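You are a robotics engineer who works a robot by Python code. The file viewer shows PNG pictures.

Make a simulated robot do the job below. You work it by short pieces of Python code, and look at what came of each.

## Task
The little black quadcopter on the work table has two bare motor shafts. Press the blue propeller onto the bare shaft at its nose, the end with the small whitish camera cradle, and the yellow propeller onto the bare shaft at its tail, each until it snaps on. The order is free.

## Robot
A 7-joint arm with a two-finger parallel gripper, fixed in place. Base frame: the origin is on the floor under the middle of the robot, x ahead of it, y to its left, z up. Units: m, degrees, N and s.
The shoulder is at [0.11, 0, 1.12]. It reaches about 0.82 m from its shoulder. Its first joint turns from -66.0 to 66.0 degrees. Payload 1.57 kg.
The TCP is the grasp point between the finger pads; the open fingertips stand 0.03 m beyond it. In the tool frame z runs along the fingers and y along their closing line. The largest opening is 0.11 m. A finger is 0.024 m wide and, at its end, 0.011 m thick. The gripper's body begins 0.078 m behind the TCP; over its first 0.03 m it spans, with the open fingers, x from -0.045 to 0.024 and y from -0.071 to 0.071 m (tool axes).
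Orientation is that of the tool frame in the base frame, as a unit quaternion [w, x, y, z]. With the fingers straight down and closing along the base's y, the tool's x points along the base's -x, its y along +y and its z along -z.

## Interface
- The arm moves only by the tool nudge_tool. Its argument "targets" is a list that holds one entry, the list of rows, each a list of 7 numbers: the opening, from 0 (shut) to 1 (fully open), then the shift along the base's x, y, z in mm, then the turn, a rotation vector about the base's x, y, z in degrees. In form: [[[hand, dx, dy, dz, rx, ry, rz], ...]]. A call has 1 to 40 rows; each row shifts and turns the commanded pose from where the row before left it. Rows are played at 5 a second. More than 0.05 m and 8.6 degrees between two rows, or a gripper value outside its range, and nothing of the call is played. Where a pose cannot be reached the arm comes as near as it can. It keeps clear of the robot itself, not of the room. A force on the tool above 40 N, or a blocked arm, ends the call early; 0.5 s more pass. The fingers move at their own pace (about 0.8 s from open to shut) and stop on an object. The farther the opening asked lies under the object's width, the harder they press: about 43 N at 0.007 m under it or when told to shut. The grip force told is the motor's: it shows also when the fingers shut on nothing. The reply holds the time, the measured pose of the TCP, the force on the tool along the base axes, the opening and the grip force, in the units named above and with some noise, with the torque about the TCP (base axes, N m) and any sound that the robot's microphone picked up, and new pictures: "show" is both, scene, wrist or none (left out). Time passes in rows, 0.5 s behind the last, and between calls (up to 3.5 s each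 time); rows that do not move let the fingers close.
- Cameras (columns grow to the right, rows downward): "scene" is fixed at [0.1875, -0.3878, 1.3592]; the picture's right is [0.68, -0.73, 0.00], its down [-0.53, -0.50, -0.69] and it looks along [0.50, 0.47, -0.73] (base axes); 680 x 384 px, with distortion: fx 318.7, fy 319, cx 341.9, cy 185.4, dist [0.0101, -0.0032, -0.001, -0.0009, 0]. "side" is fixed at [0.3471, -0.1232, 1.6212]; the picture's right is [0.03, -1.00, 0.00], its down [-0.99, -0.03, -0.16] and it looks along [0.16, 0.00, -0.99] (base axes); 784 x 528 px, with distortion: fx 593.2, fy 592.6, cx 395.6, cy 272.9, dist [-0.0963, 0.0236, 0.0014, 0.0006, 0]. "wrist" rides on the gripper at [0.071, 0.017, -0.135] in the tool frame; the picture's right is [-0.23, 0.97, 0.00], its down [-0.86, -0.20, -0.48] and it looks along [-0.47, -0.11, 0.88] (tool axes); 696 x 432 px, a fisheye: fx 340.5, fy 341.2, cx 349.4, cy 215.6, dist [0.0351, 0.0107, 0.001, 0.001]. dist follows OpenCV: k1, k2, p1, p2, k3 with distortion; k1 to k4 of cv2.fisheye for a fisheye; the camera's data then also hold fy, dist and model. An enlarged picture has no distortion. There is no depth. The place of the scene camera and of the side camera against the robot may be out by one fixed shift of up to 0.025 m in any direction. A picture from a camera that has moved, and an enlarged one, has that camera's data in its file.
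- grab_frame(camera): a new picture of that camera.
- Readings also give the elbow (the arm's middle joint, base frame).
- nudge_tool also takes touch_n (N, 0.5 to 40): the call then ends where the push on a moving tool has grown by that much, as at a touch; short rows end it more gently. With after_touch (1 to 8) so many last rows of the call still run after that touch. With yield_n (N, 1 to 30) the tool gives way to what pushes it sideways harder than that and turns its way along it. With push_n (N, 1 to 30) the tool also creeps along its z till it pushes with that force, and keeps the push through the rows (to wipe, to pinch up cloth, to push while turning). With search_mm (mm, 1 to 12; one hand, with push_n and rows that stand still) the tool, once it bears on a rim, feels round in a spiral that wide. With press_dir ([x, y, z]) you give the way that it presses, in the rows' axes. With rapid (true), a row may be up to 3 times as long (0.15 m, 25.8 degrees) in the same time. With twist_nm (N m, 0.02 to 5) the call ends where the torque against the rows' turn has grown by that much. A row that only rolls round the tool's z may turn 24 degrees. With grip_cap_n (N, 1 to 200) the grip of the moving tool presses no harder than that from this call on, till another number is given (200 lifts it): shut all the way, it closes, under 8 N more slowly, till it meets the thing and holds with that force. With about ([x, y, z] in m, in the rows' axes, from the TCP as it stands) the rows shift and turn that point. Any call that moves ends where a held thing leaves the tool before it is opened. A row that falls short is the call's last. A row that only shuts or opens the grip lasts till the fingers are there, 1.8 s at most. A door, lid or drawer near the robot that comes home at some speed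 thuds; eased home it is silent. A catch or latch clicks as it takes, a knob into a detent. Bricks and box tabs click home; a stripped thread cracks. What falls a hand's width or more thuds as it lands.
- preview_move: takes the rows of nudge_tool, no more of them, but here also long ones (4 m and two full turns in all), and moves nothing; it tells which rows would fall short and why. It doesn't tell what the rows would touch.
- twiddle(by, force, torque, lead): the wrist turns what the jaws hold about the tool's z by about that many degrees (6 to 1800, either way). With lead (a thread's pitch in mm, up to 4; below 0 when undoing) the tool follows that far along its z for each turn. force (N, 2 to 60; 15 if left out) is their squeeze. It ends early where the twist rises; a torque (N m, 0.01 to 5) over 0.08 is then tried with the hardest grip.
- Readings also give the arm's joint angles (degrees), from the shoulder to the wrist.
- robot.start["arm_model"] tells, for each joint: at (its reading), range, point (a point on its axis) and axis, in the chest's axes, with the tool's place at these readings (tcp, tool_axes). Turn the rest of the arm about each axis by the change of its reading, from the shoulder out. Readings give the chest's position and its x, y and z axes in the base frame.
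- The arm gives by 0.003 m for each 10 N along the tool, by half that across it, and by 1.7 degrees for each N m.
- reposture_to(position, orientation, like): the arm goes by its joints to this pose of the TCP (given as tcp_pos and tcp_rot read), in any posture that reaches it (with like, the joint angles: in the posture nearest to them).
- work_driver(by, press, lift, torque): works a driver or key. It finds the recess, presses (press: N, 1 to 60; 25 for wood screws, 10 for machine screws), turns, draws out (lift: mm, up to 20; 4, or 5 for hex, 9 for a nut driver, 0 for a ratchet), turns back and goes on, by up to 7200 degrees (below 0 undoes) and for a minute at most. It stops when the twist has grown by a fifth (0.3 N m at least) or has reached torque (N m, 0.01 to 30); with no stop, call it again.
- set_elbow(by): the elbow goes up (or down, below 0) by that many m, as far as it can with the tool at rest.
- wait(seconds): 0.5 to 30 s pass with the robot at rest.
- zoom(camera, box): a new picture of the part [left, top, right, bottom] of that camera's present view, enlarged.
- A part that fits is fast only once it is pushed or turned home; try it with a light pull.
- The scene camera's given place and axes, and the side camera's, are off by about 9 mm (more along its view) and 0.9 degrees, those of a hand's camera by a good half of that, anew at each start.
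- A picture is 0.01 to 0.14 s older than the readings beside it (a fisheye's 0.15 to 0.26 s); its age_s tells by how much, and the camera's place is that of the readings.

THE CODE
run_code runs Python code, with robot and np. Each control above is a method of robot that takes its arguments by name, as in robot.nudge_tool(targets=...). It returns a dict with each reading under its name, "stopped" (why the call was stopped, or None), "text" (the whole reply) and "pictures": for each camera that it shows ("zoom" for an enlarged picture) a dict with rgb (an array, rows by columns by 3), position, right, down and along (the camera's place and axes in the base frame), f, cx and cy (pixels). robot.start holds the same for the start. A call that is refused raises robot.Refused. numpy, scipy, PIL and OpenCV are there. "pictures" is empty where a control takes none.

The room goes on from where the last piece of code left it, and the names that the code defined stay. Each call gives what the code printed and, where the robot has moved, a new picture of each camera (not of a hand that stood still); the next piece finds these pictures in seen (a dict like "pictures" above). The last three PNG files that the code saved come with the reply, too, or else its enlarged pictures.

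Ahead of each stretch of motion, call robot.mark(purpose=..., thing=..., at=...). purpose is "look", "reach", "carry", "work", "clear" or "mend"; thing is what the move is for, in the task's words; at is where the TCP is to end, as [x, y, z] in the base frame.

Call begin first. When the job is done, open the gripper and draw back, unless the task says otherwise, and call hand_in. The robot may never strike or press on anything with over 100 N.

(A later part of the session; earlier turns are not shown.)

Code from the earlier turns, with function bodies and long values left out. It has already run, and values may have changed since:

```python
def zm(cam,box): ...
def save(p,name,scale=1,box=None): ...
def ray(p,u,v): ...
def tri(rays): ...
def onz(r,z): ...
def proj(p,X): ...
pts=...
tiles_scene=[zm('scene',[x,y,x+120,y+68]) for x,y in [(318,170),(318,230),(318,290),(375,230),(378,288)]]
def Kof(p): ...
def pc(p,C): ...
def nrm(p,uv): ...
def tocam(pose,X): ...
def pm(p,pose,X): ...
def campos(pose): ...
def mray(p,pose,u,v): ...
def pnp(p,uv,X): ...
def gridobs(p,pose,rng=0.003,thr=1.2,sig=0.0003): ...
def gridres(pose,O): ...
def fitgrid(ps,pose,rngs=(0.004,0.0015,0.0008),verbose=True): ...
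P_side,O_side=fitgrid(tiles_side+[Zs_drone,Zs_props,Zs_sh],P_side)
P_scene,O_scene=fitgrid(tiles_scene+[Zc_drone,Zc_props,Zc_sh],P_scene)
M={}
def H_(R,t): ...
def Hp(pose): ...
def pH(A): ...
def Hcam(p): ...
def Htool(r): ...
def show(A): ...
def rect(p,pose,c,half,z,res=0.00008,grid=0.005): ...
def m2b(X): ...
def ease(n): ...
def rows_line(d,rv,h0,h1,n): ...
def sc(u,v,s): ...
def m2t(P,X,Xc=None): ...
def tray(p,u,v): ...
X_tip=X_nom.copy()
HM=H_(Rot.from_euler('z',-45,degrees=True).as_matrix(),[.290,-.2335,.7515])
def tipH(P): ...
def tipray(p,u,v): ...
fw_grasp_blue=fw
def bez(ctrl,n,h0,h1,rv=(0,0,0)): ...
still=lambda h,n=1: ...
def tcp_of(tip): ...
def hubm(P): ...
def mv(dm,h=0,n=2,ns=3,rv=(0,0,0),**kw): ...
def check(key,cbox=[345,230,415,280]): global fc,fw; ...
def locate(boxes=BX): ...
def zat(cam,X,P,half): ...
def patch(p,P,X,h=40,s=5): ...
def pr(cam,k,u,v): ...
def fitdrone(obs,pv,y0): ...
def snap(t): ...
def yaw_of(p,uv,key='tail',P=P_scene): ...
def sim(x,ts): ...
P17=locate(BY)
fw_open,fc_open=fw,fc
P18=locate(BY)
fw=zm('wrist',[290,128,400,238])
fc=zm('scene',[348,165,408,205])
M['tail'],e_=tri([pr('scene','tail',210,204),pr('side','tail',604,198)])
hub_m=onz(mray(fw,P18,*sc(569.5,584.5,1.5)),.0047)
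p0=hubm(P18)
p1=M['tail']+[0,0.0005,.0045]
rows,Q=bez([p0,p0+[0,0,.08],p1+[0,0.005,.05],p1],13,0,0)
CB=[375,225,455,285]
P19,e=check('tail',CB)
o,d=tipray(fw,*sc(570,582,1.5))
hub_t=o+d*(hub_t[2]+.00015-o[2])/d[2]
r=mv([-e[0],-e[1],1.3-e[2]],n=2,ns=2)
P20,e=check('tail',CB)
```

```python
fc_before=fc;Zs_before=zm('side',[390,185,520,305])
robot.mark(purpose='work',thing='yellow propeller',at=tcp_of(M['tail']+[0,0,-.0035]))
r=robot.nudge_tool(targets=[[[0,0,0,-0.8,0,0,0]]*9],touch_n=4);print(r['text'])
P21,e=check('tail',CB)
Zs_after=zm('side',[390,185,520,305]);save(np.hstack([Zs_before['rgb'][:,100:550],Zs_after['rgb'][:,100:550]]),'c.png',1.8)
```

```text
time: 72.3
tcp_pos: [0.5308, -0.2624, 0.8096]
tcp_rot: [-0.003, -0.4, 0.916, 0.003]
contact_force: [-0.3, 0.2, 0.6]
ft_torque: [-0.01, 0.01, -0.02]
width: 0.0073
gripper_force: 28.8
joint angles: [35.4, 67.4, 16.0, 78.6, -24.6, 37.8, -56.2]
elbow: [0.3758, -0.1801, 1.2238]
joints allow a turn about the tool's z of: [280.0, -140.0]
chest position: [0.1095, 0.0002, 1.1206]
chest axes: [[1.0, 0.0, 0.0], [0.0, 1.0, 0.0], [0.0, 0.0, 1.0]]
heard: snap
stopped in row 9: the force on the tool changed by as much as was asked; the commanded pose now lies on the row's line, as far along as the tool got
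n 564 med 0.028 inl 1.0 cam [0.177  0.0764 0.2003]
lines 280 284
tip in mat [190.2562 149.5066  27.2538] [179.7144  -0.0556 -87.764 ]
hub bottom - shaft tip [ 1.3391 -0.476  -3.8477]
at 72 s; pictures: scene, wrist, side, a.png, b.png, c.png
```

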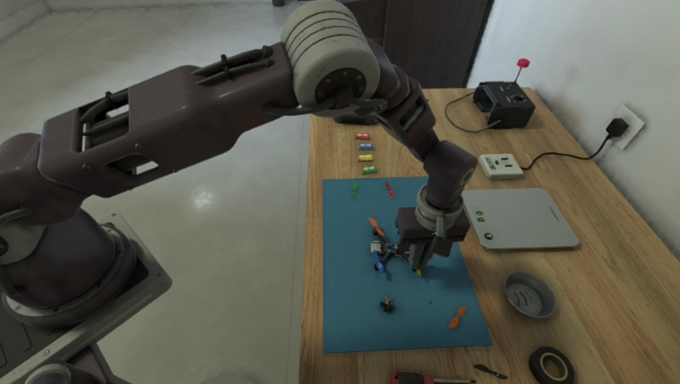

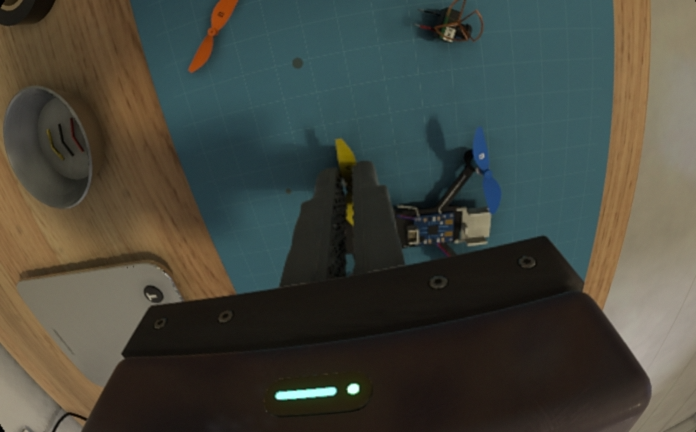

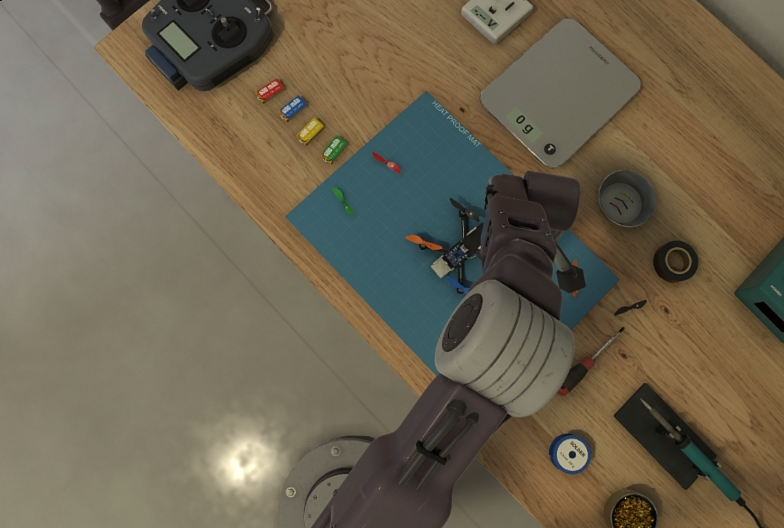

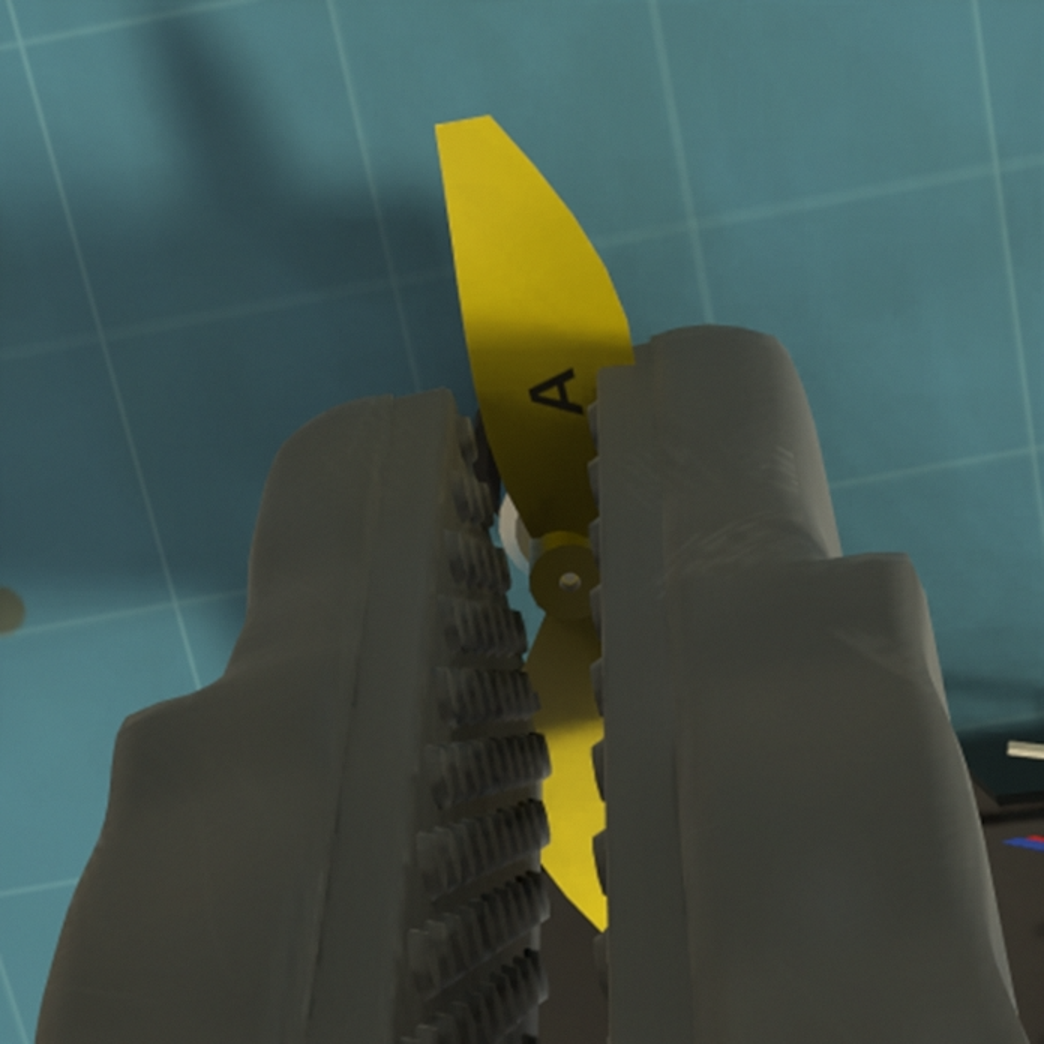

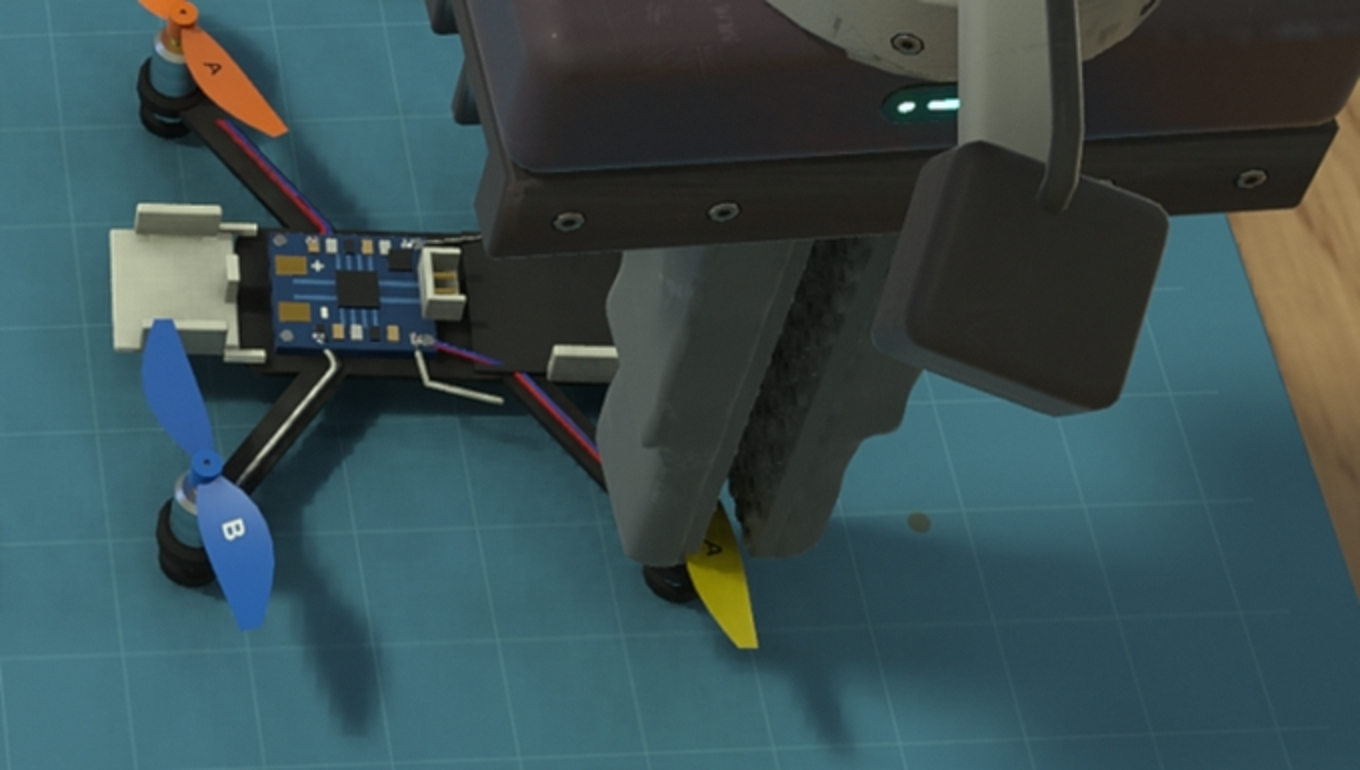

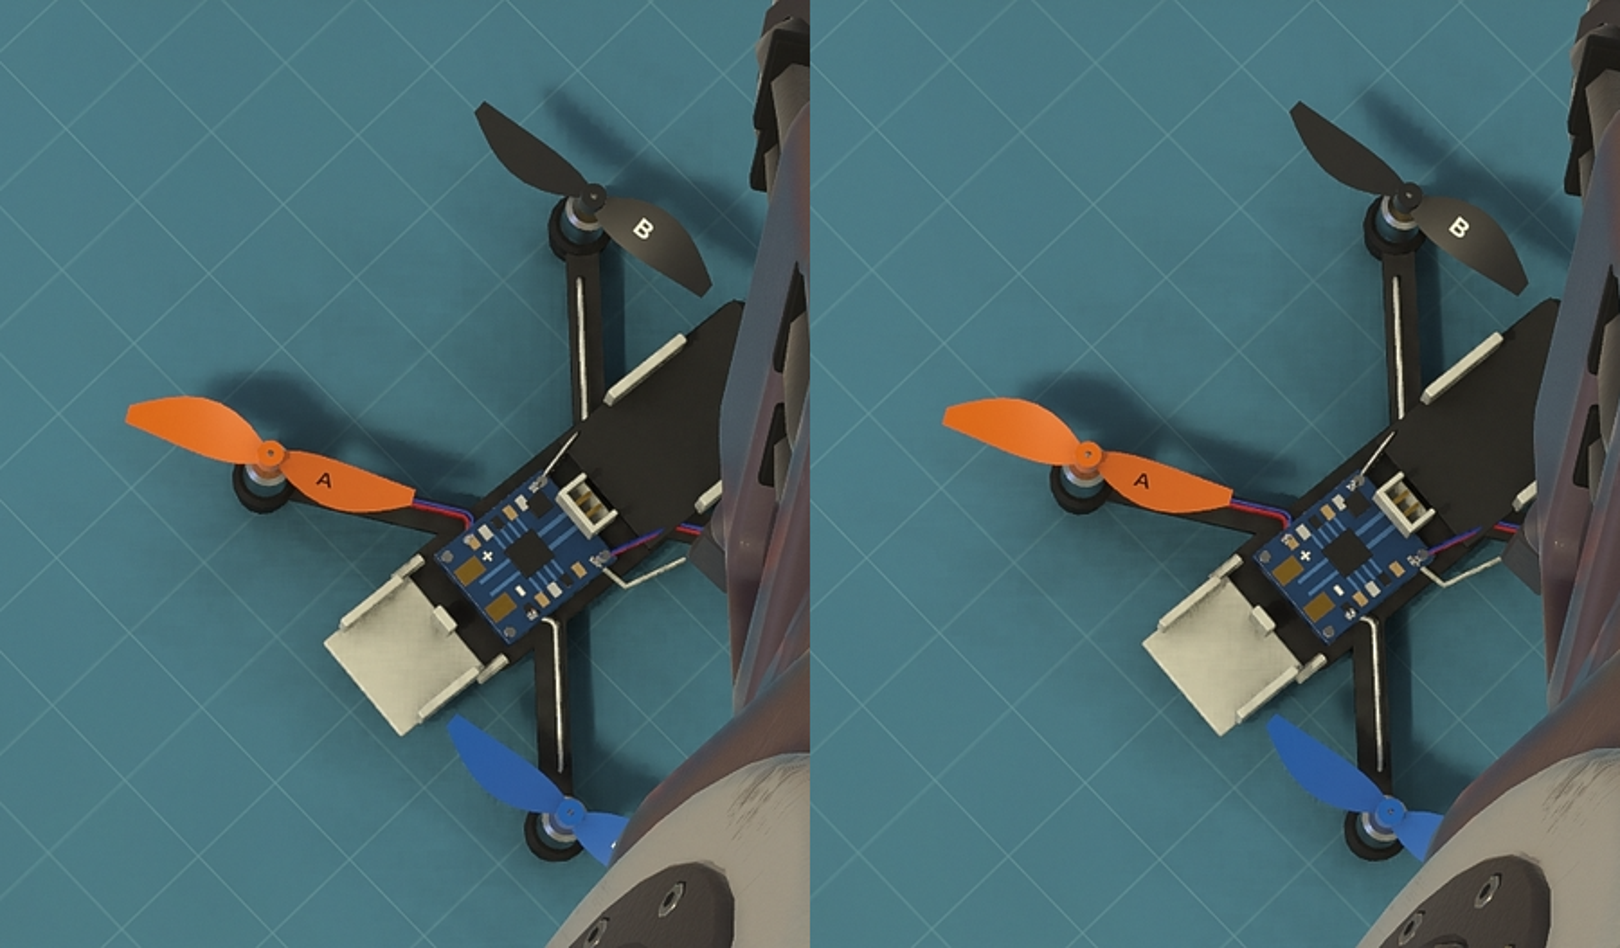

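```python
fw_prev,fc_prev=fw,fc
rv3=HM[:3,:3]@(1.2*np.array([-.8,-.6,0]))
r=mv([0,0,2.0],n=2,ns=2,rv=rv3,about=[0,0,-0.028]);print(r['text'])
P22,e=check('tail',CB)
save(np.hstack([fw_prev['rgb'][170:470,230:480],fw['rgb'][170:470,230:480]]),'a.png',3)
```

```text
time: 73.1
tcp_pos: [0.5295, -0.2621, 0.8114]
tcp_rot: [-0.006, -0.399, 0.917, -0.007]
contact_force: [0.3, -0.3, 0.4]
mean force: [-0.42, -0.37, 0.47]
ft_torque: [0.04, -0.03, -0.02]
width: 0.0073
gripper_force: 29.6
joint angles: [34.2, 66.7, 14.5, 80.1, -24.9, 36.2, -55.0]
elbow: [0.3796, -0.173, 1.2296]
joints allow a turn about the tool's z of: [280.0, -140.0]
chest position: [0.1095, 0.0002, 1.1206]
chest axes: [[1.0, 0.0, 0.0], [0.0, 1.0, 0.0], [0.0, 0.0, 1.0]]
n 563 med 0.028 inl 1.0 cam [0.1739 0.0783 0.2024]
lines 279 284
tip in mat [190.1002 148.9832  28.605 ] [-179.3666   -0.9008  -87.8132]
hub bottom - shaft tip [ 1.1976 -1.0114 -2.5056]
at 73 s; pictures: scene, wrist, side, b.png, a.png
```

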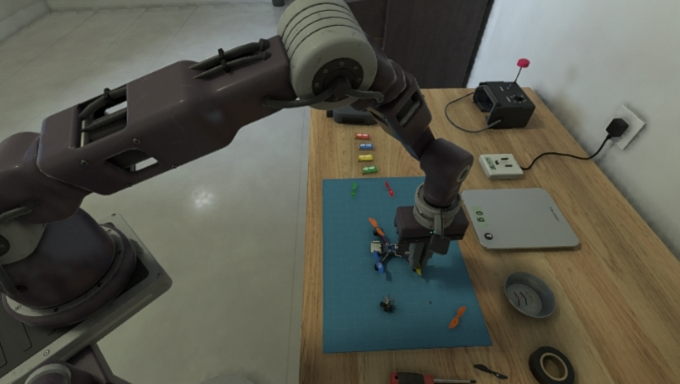

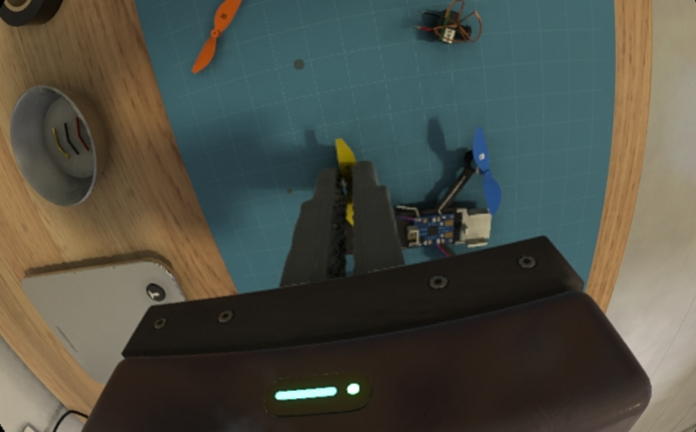

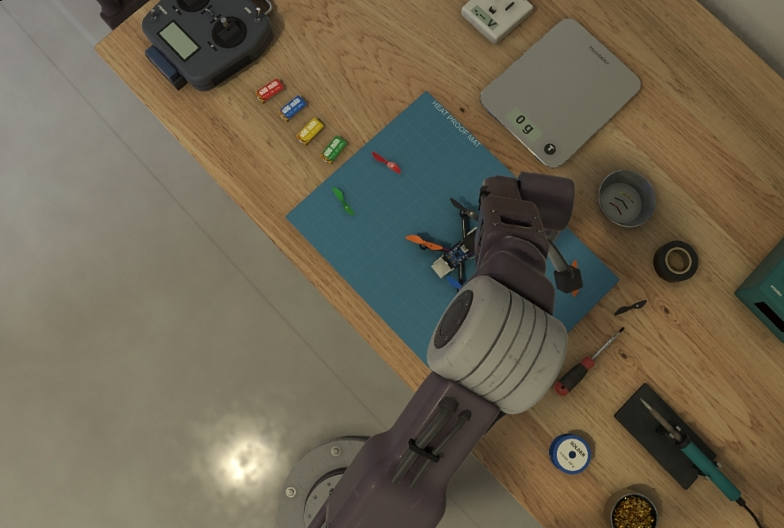

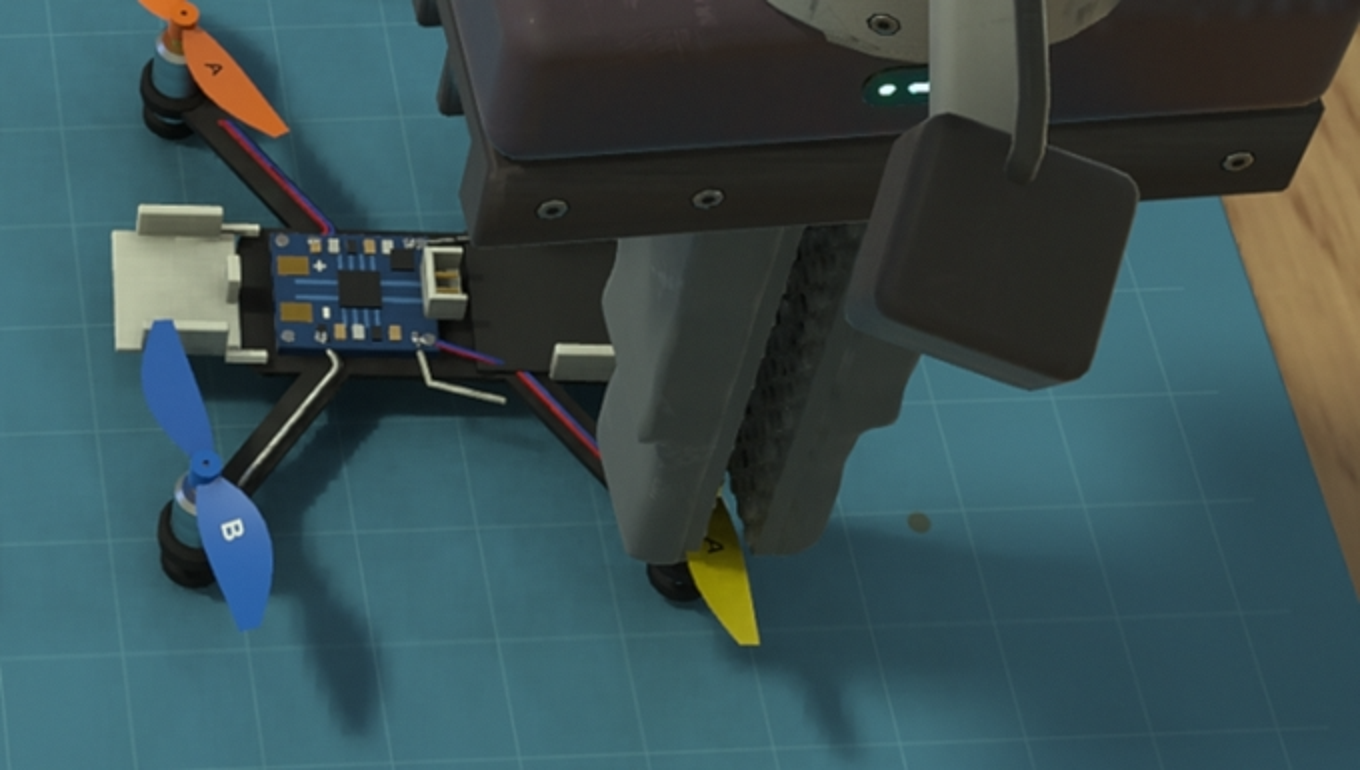

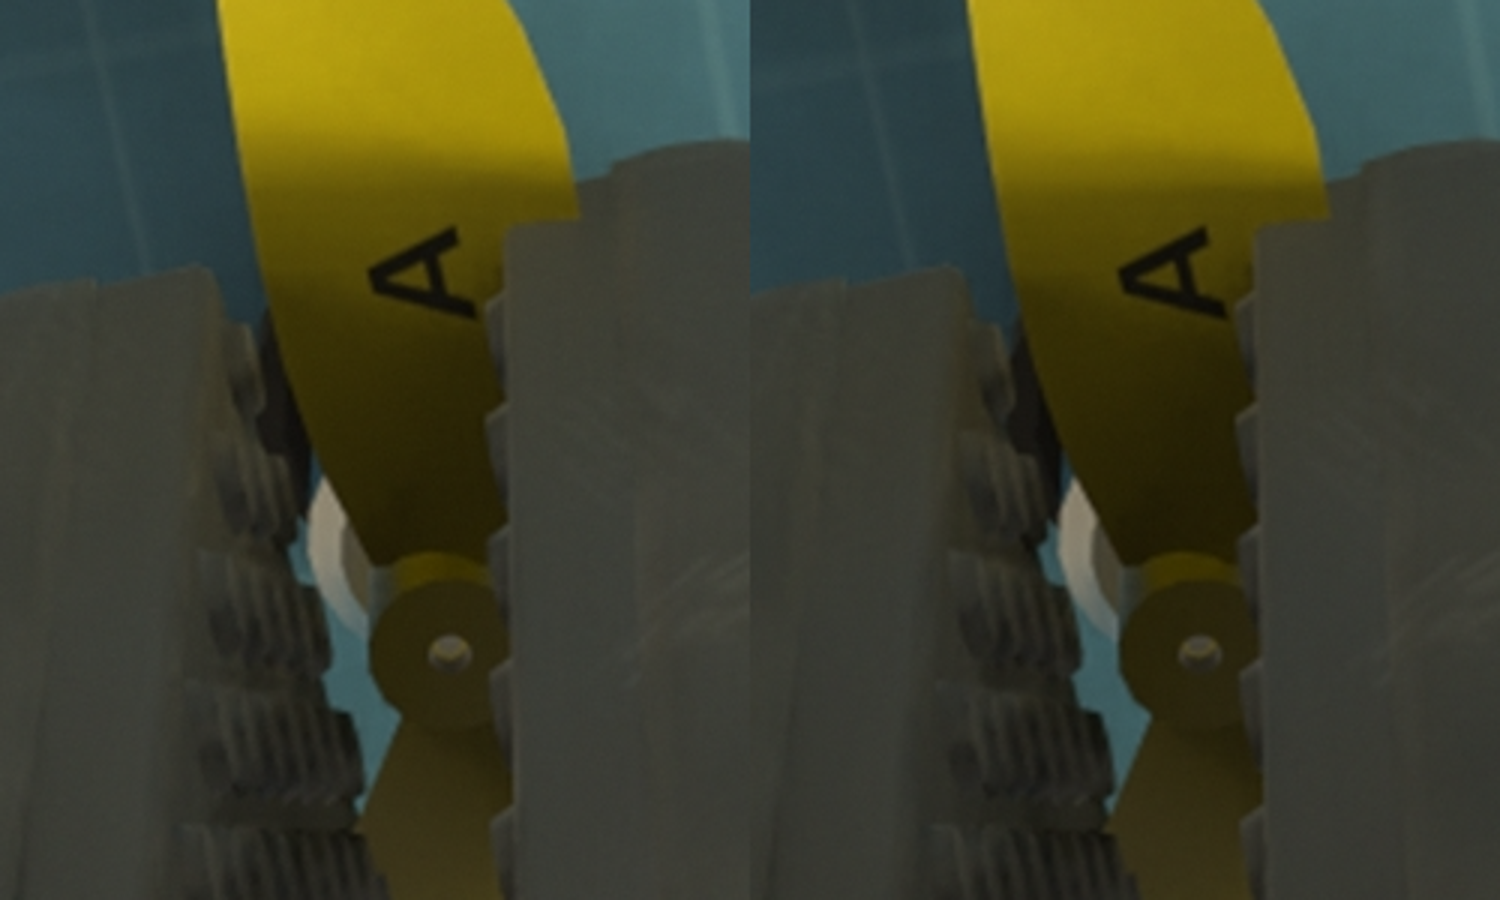

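```python
r=robot.nudge_tool(targets=[rows_line([0,0,-1.6],-rv3,0,0,2)+[[0,0,0,-0.7,0,0,0]]*3],about=[0,0,-0.028],touch_n=4);print(r['text'])
P23,e=check('tail',CB)
```

```text
time: 74.3
tcp_pos: [0.5297, -0.2619, 0.8109]
tcp_rot: [-0.003, -0.398, 0.917, 0.001]
contact_force: [-0.5, -0.6, 1.9]
ft_torque: [-0.01, 0.03, 0.02]
width: 0.0073
gripper_force: 28.9
joint angles: [35.2, 67.3, 15.8, 78.9, -24.6, 37.4, -56.0]
elbow: [0.3778, -0.1787, 1.2259]
joints allow a turn about the tool's z of: [280.0, -140.0]
chest position: [0.1095, 0.0002, 1.1206]
chest axes: [[1.0, 0.0, 0.0], [0.0, 1.0, 0.0], [0.0, 0.0, 1.0]]
n 565 med 0.028 inl 1.0 cam [0.1764 0.0766 0.2003]
lines 281 284
tip in mat [190.1973 149.7013  27.2677] [179.8803  -0.0447 -87.8115]
hub bottom - shaft tip [ 1.2831 -0.281  -3.8338]
at 74 s; pictures: scene, wrist, side, a.png, b.png
```

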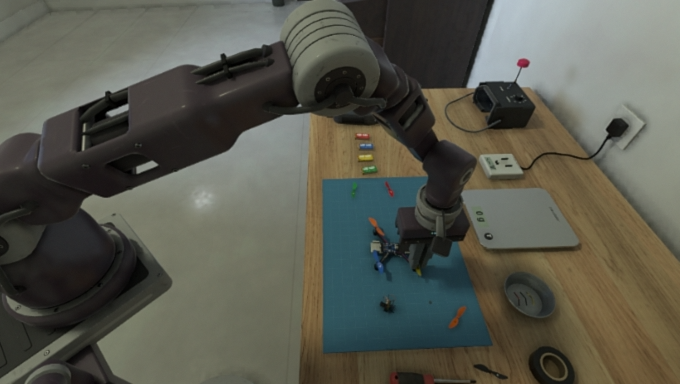

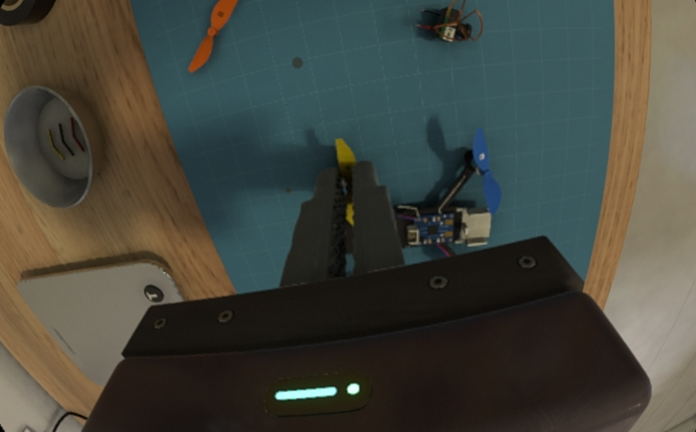

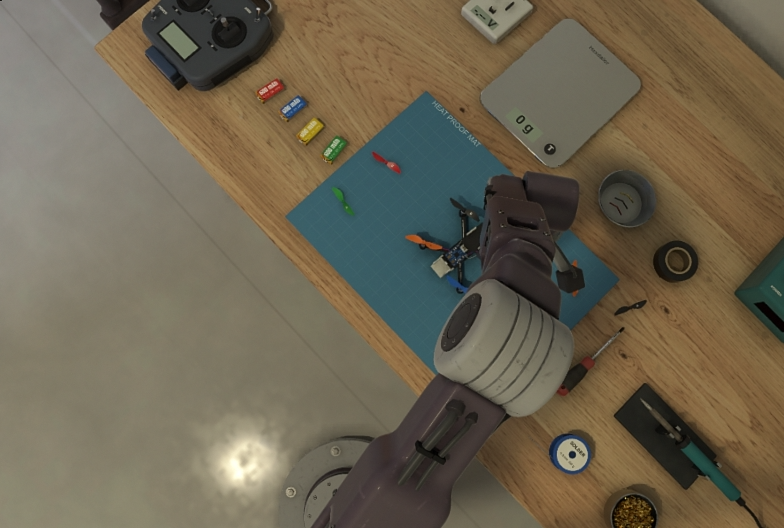

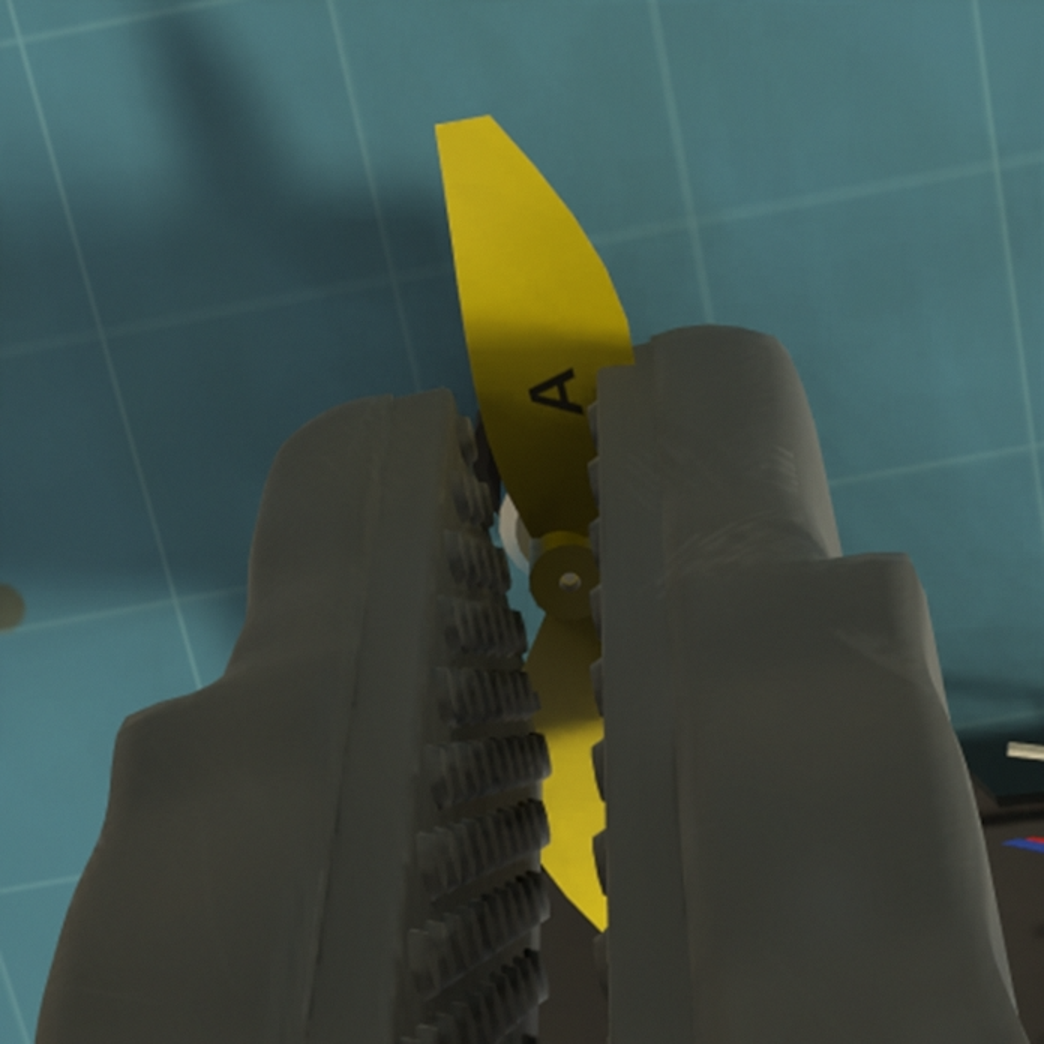

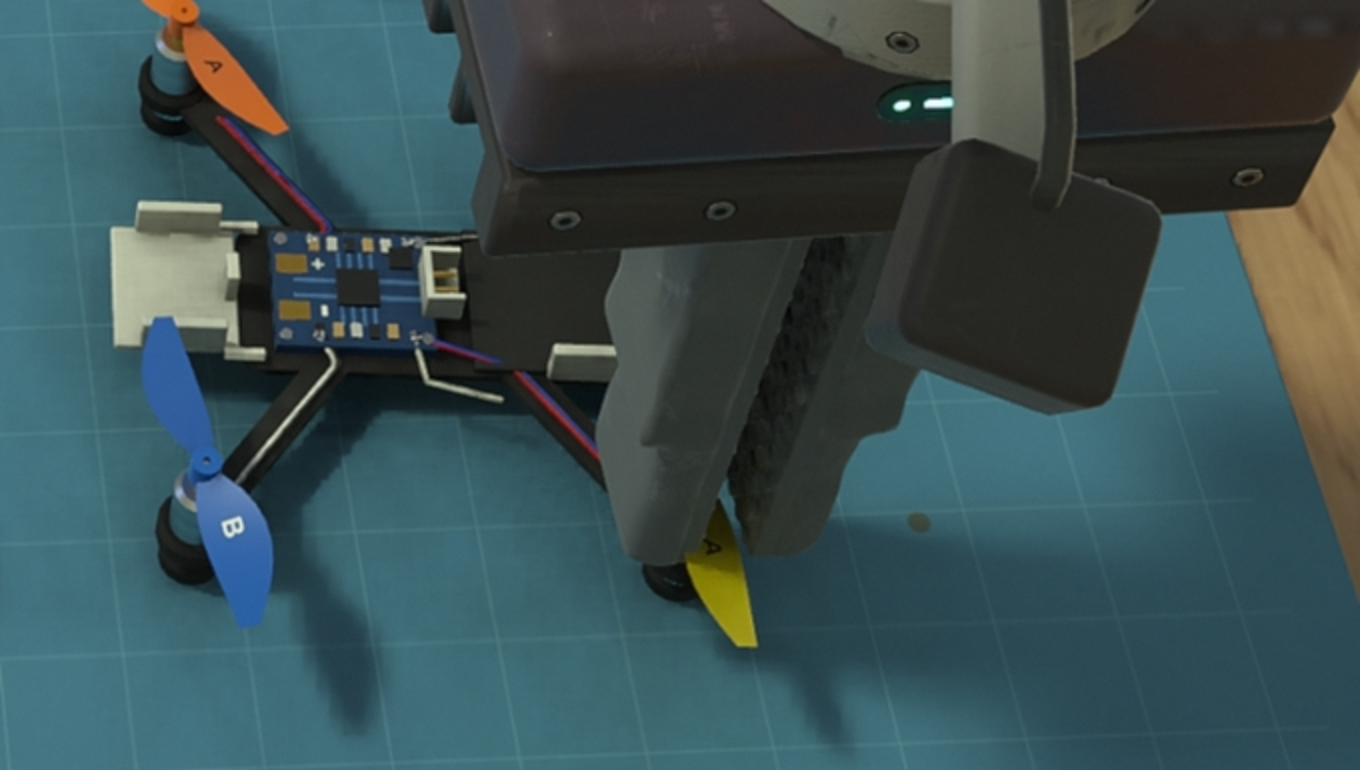

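```python
p0=tipH(P23)[:3,3]
robot.mark(purpose='clear',thing='yellow propeller',at=tcp_of(p0+[-.02,.04,.15]))
rows,Q=bez([p0,p0+[0,0,.09],p0+[-.02,.04,.15]],8,.2,1.0)
r=robot.nudge_tool(targets=[still(.2,1)+rows]);print(r['text'])
```

```text
time: 77.0
tcp_pos: [0.5433, -0.219, 0.9569]
tcp_rot: [-0.002, -0.399, 0.917, 0.001]
contact_force: [0.7, -0.1, 0.1]
ft_torque: [-0.02, 0.0, -0.02]
width: 0.11
gripper_force: 0.0
joint angles: [32.6, 49.3, 20.4, 81.1, -19.3, 53.3, -54.1]
elbow: [0.3464, -0.1387, 1.321]
joints allow a turn about the tool's z of: [270.0, -150.0]
chest position: [0.1095, 0.0002, 1.1206]
chest axes: [[1.0, 0.0, 0.0], [0.0, 1.0, 0.0], [0.0, 0.0, 1.0]]
at 77 s; pictures: scene, wrist, side
```

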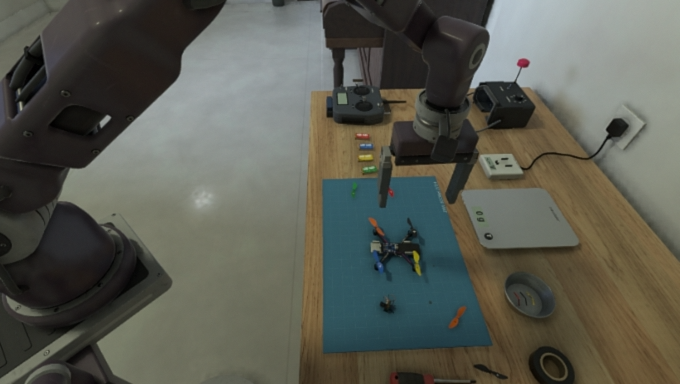

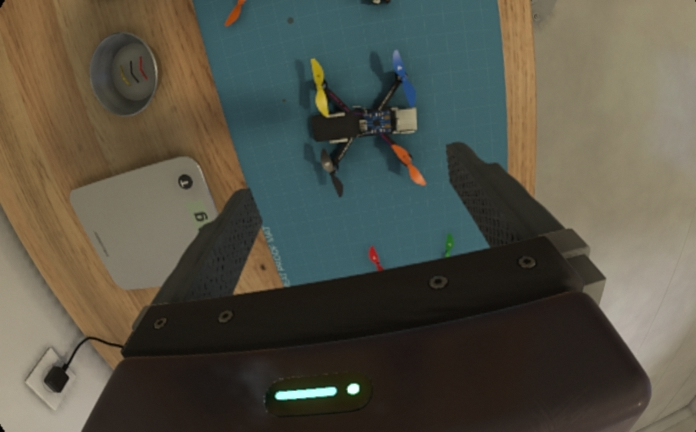

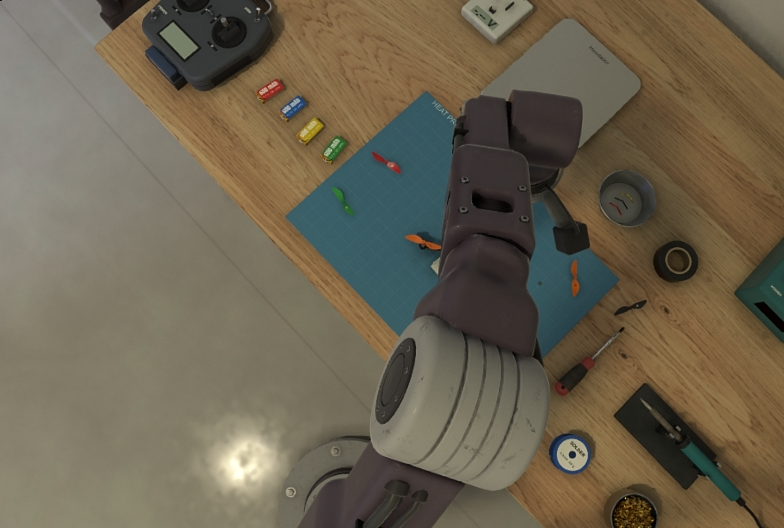

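```python
Zs3=zm('side',[390,185,520,305]);Zc3=zm('scene',[345,205,445,280]);wf=zm('wrist',[280,40,460,220])
save(Zc3,'a.png',2);save(wf,'b.png',1.5)
n0=zm('scene',[318,170,438,238]);n2=zm('scene',[318,290,438,358]);n4=zm('scene',[378,288,498,356])
save(np.vstack([np.hstack([tiles_scene[i]['rgb'],n['rgb']]) for i,n in ((0,n0),(2,n2),(4,n4))]),'c.png')
```

```text
at 77 s; pictures: a.png, b.png, c.png
```

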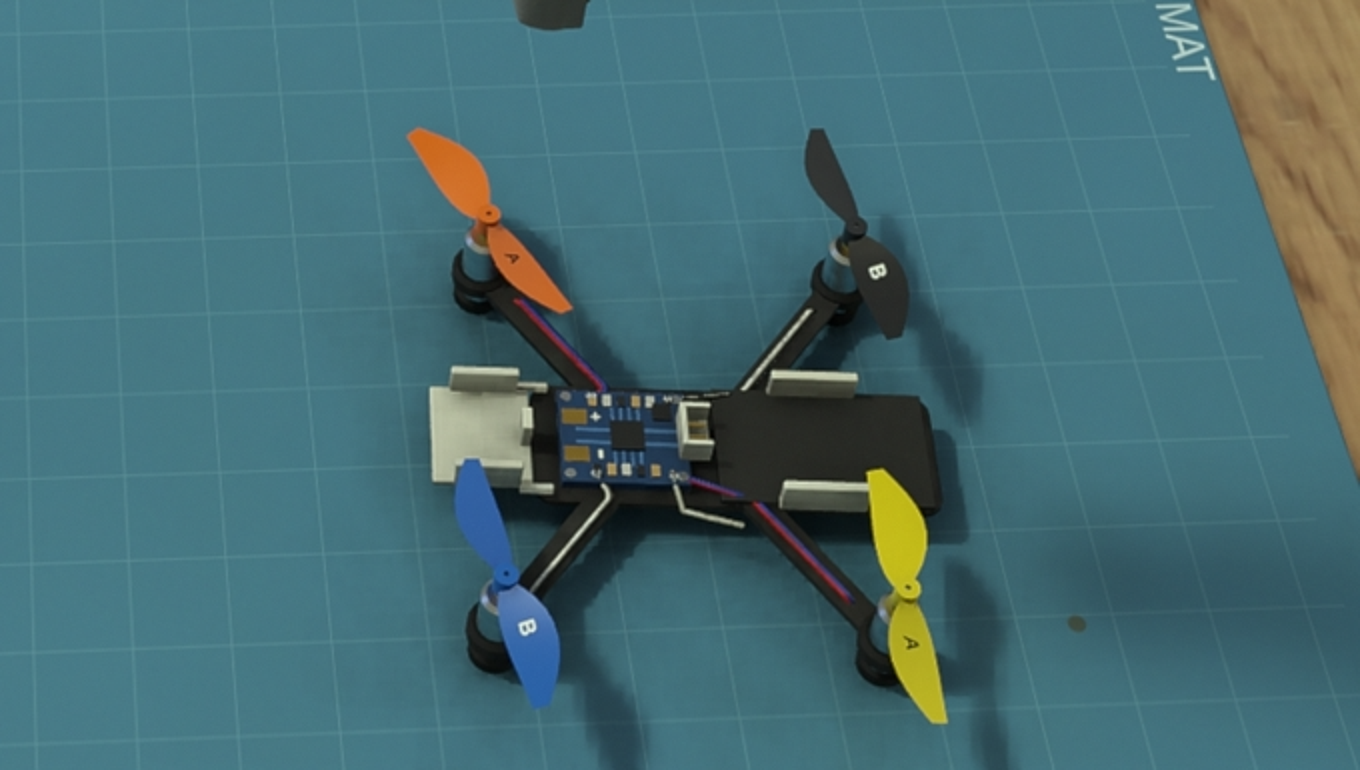

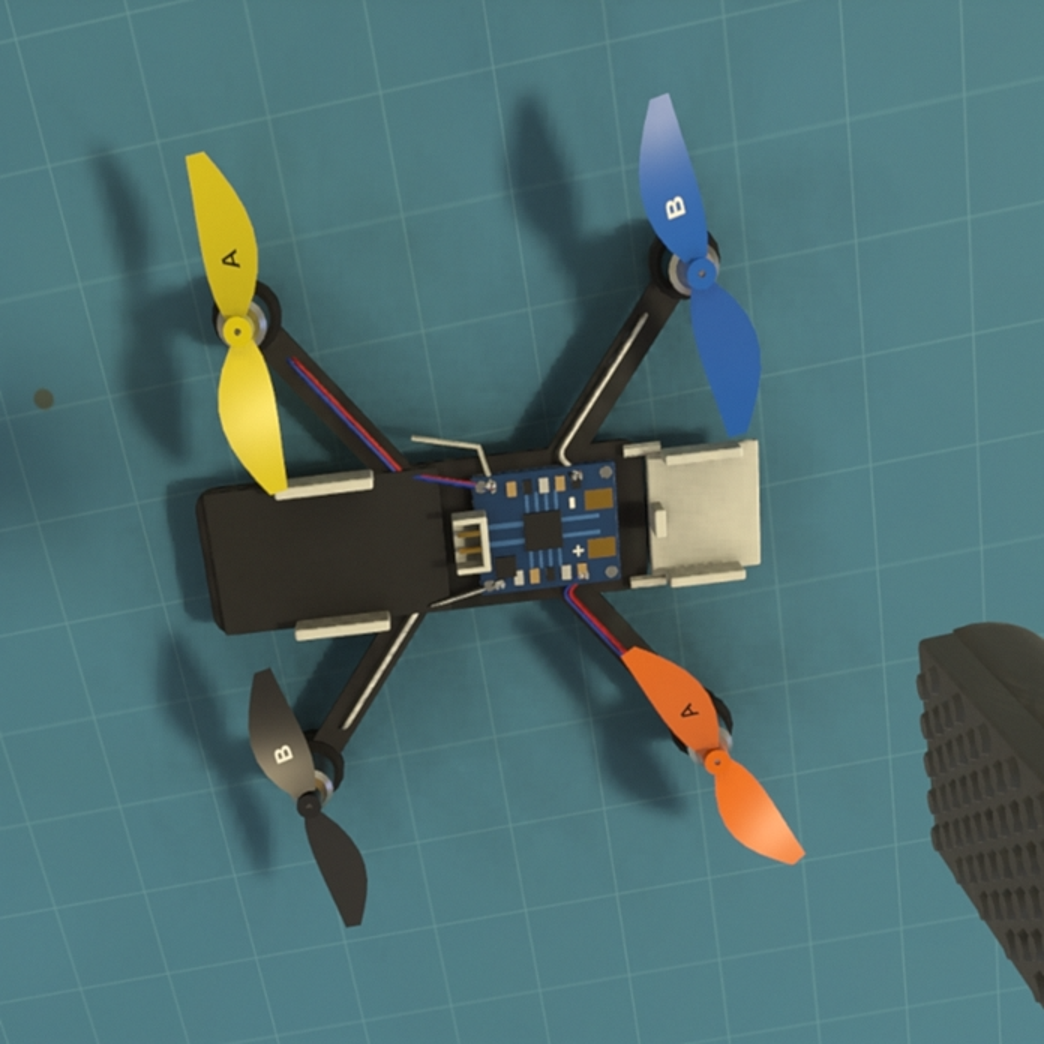

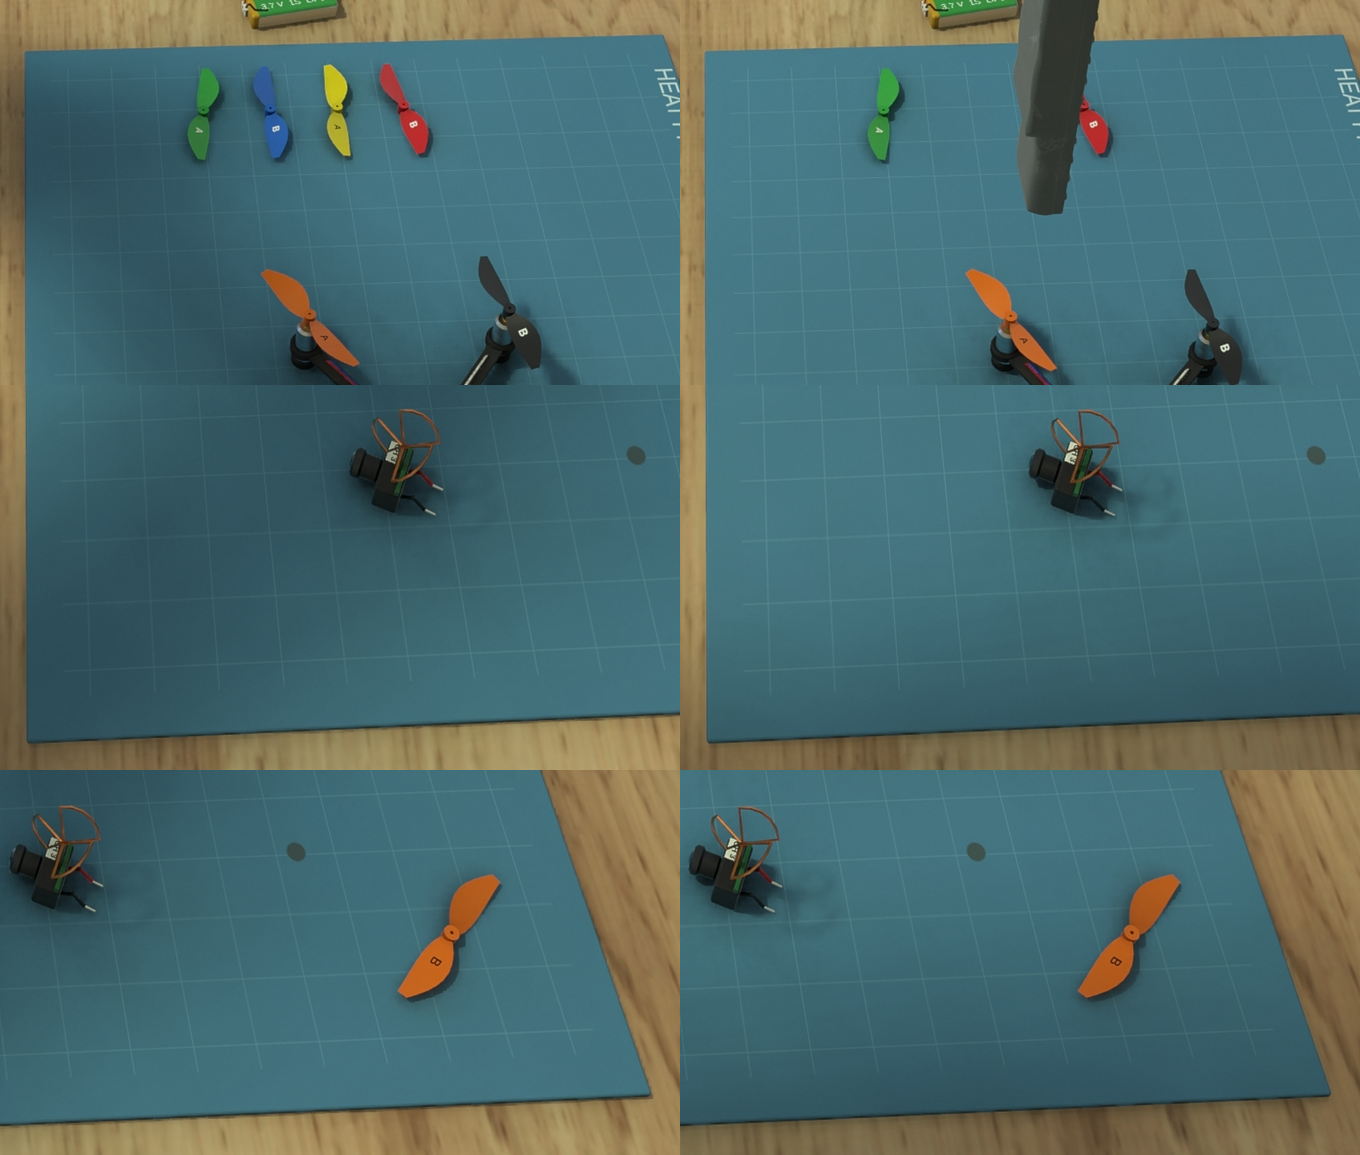

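Request:
hand_in()

```text
Handed in.
```

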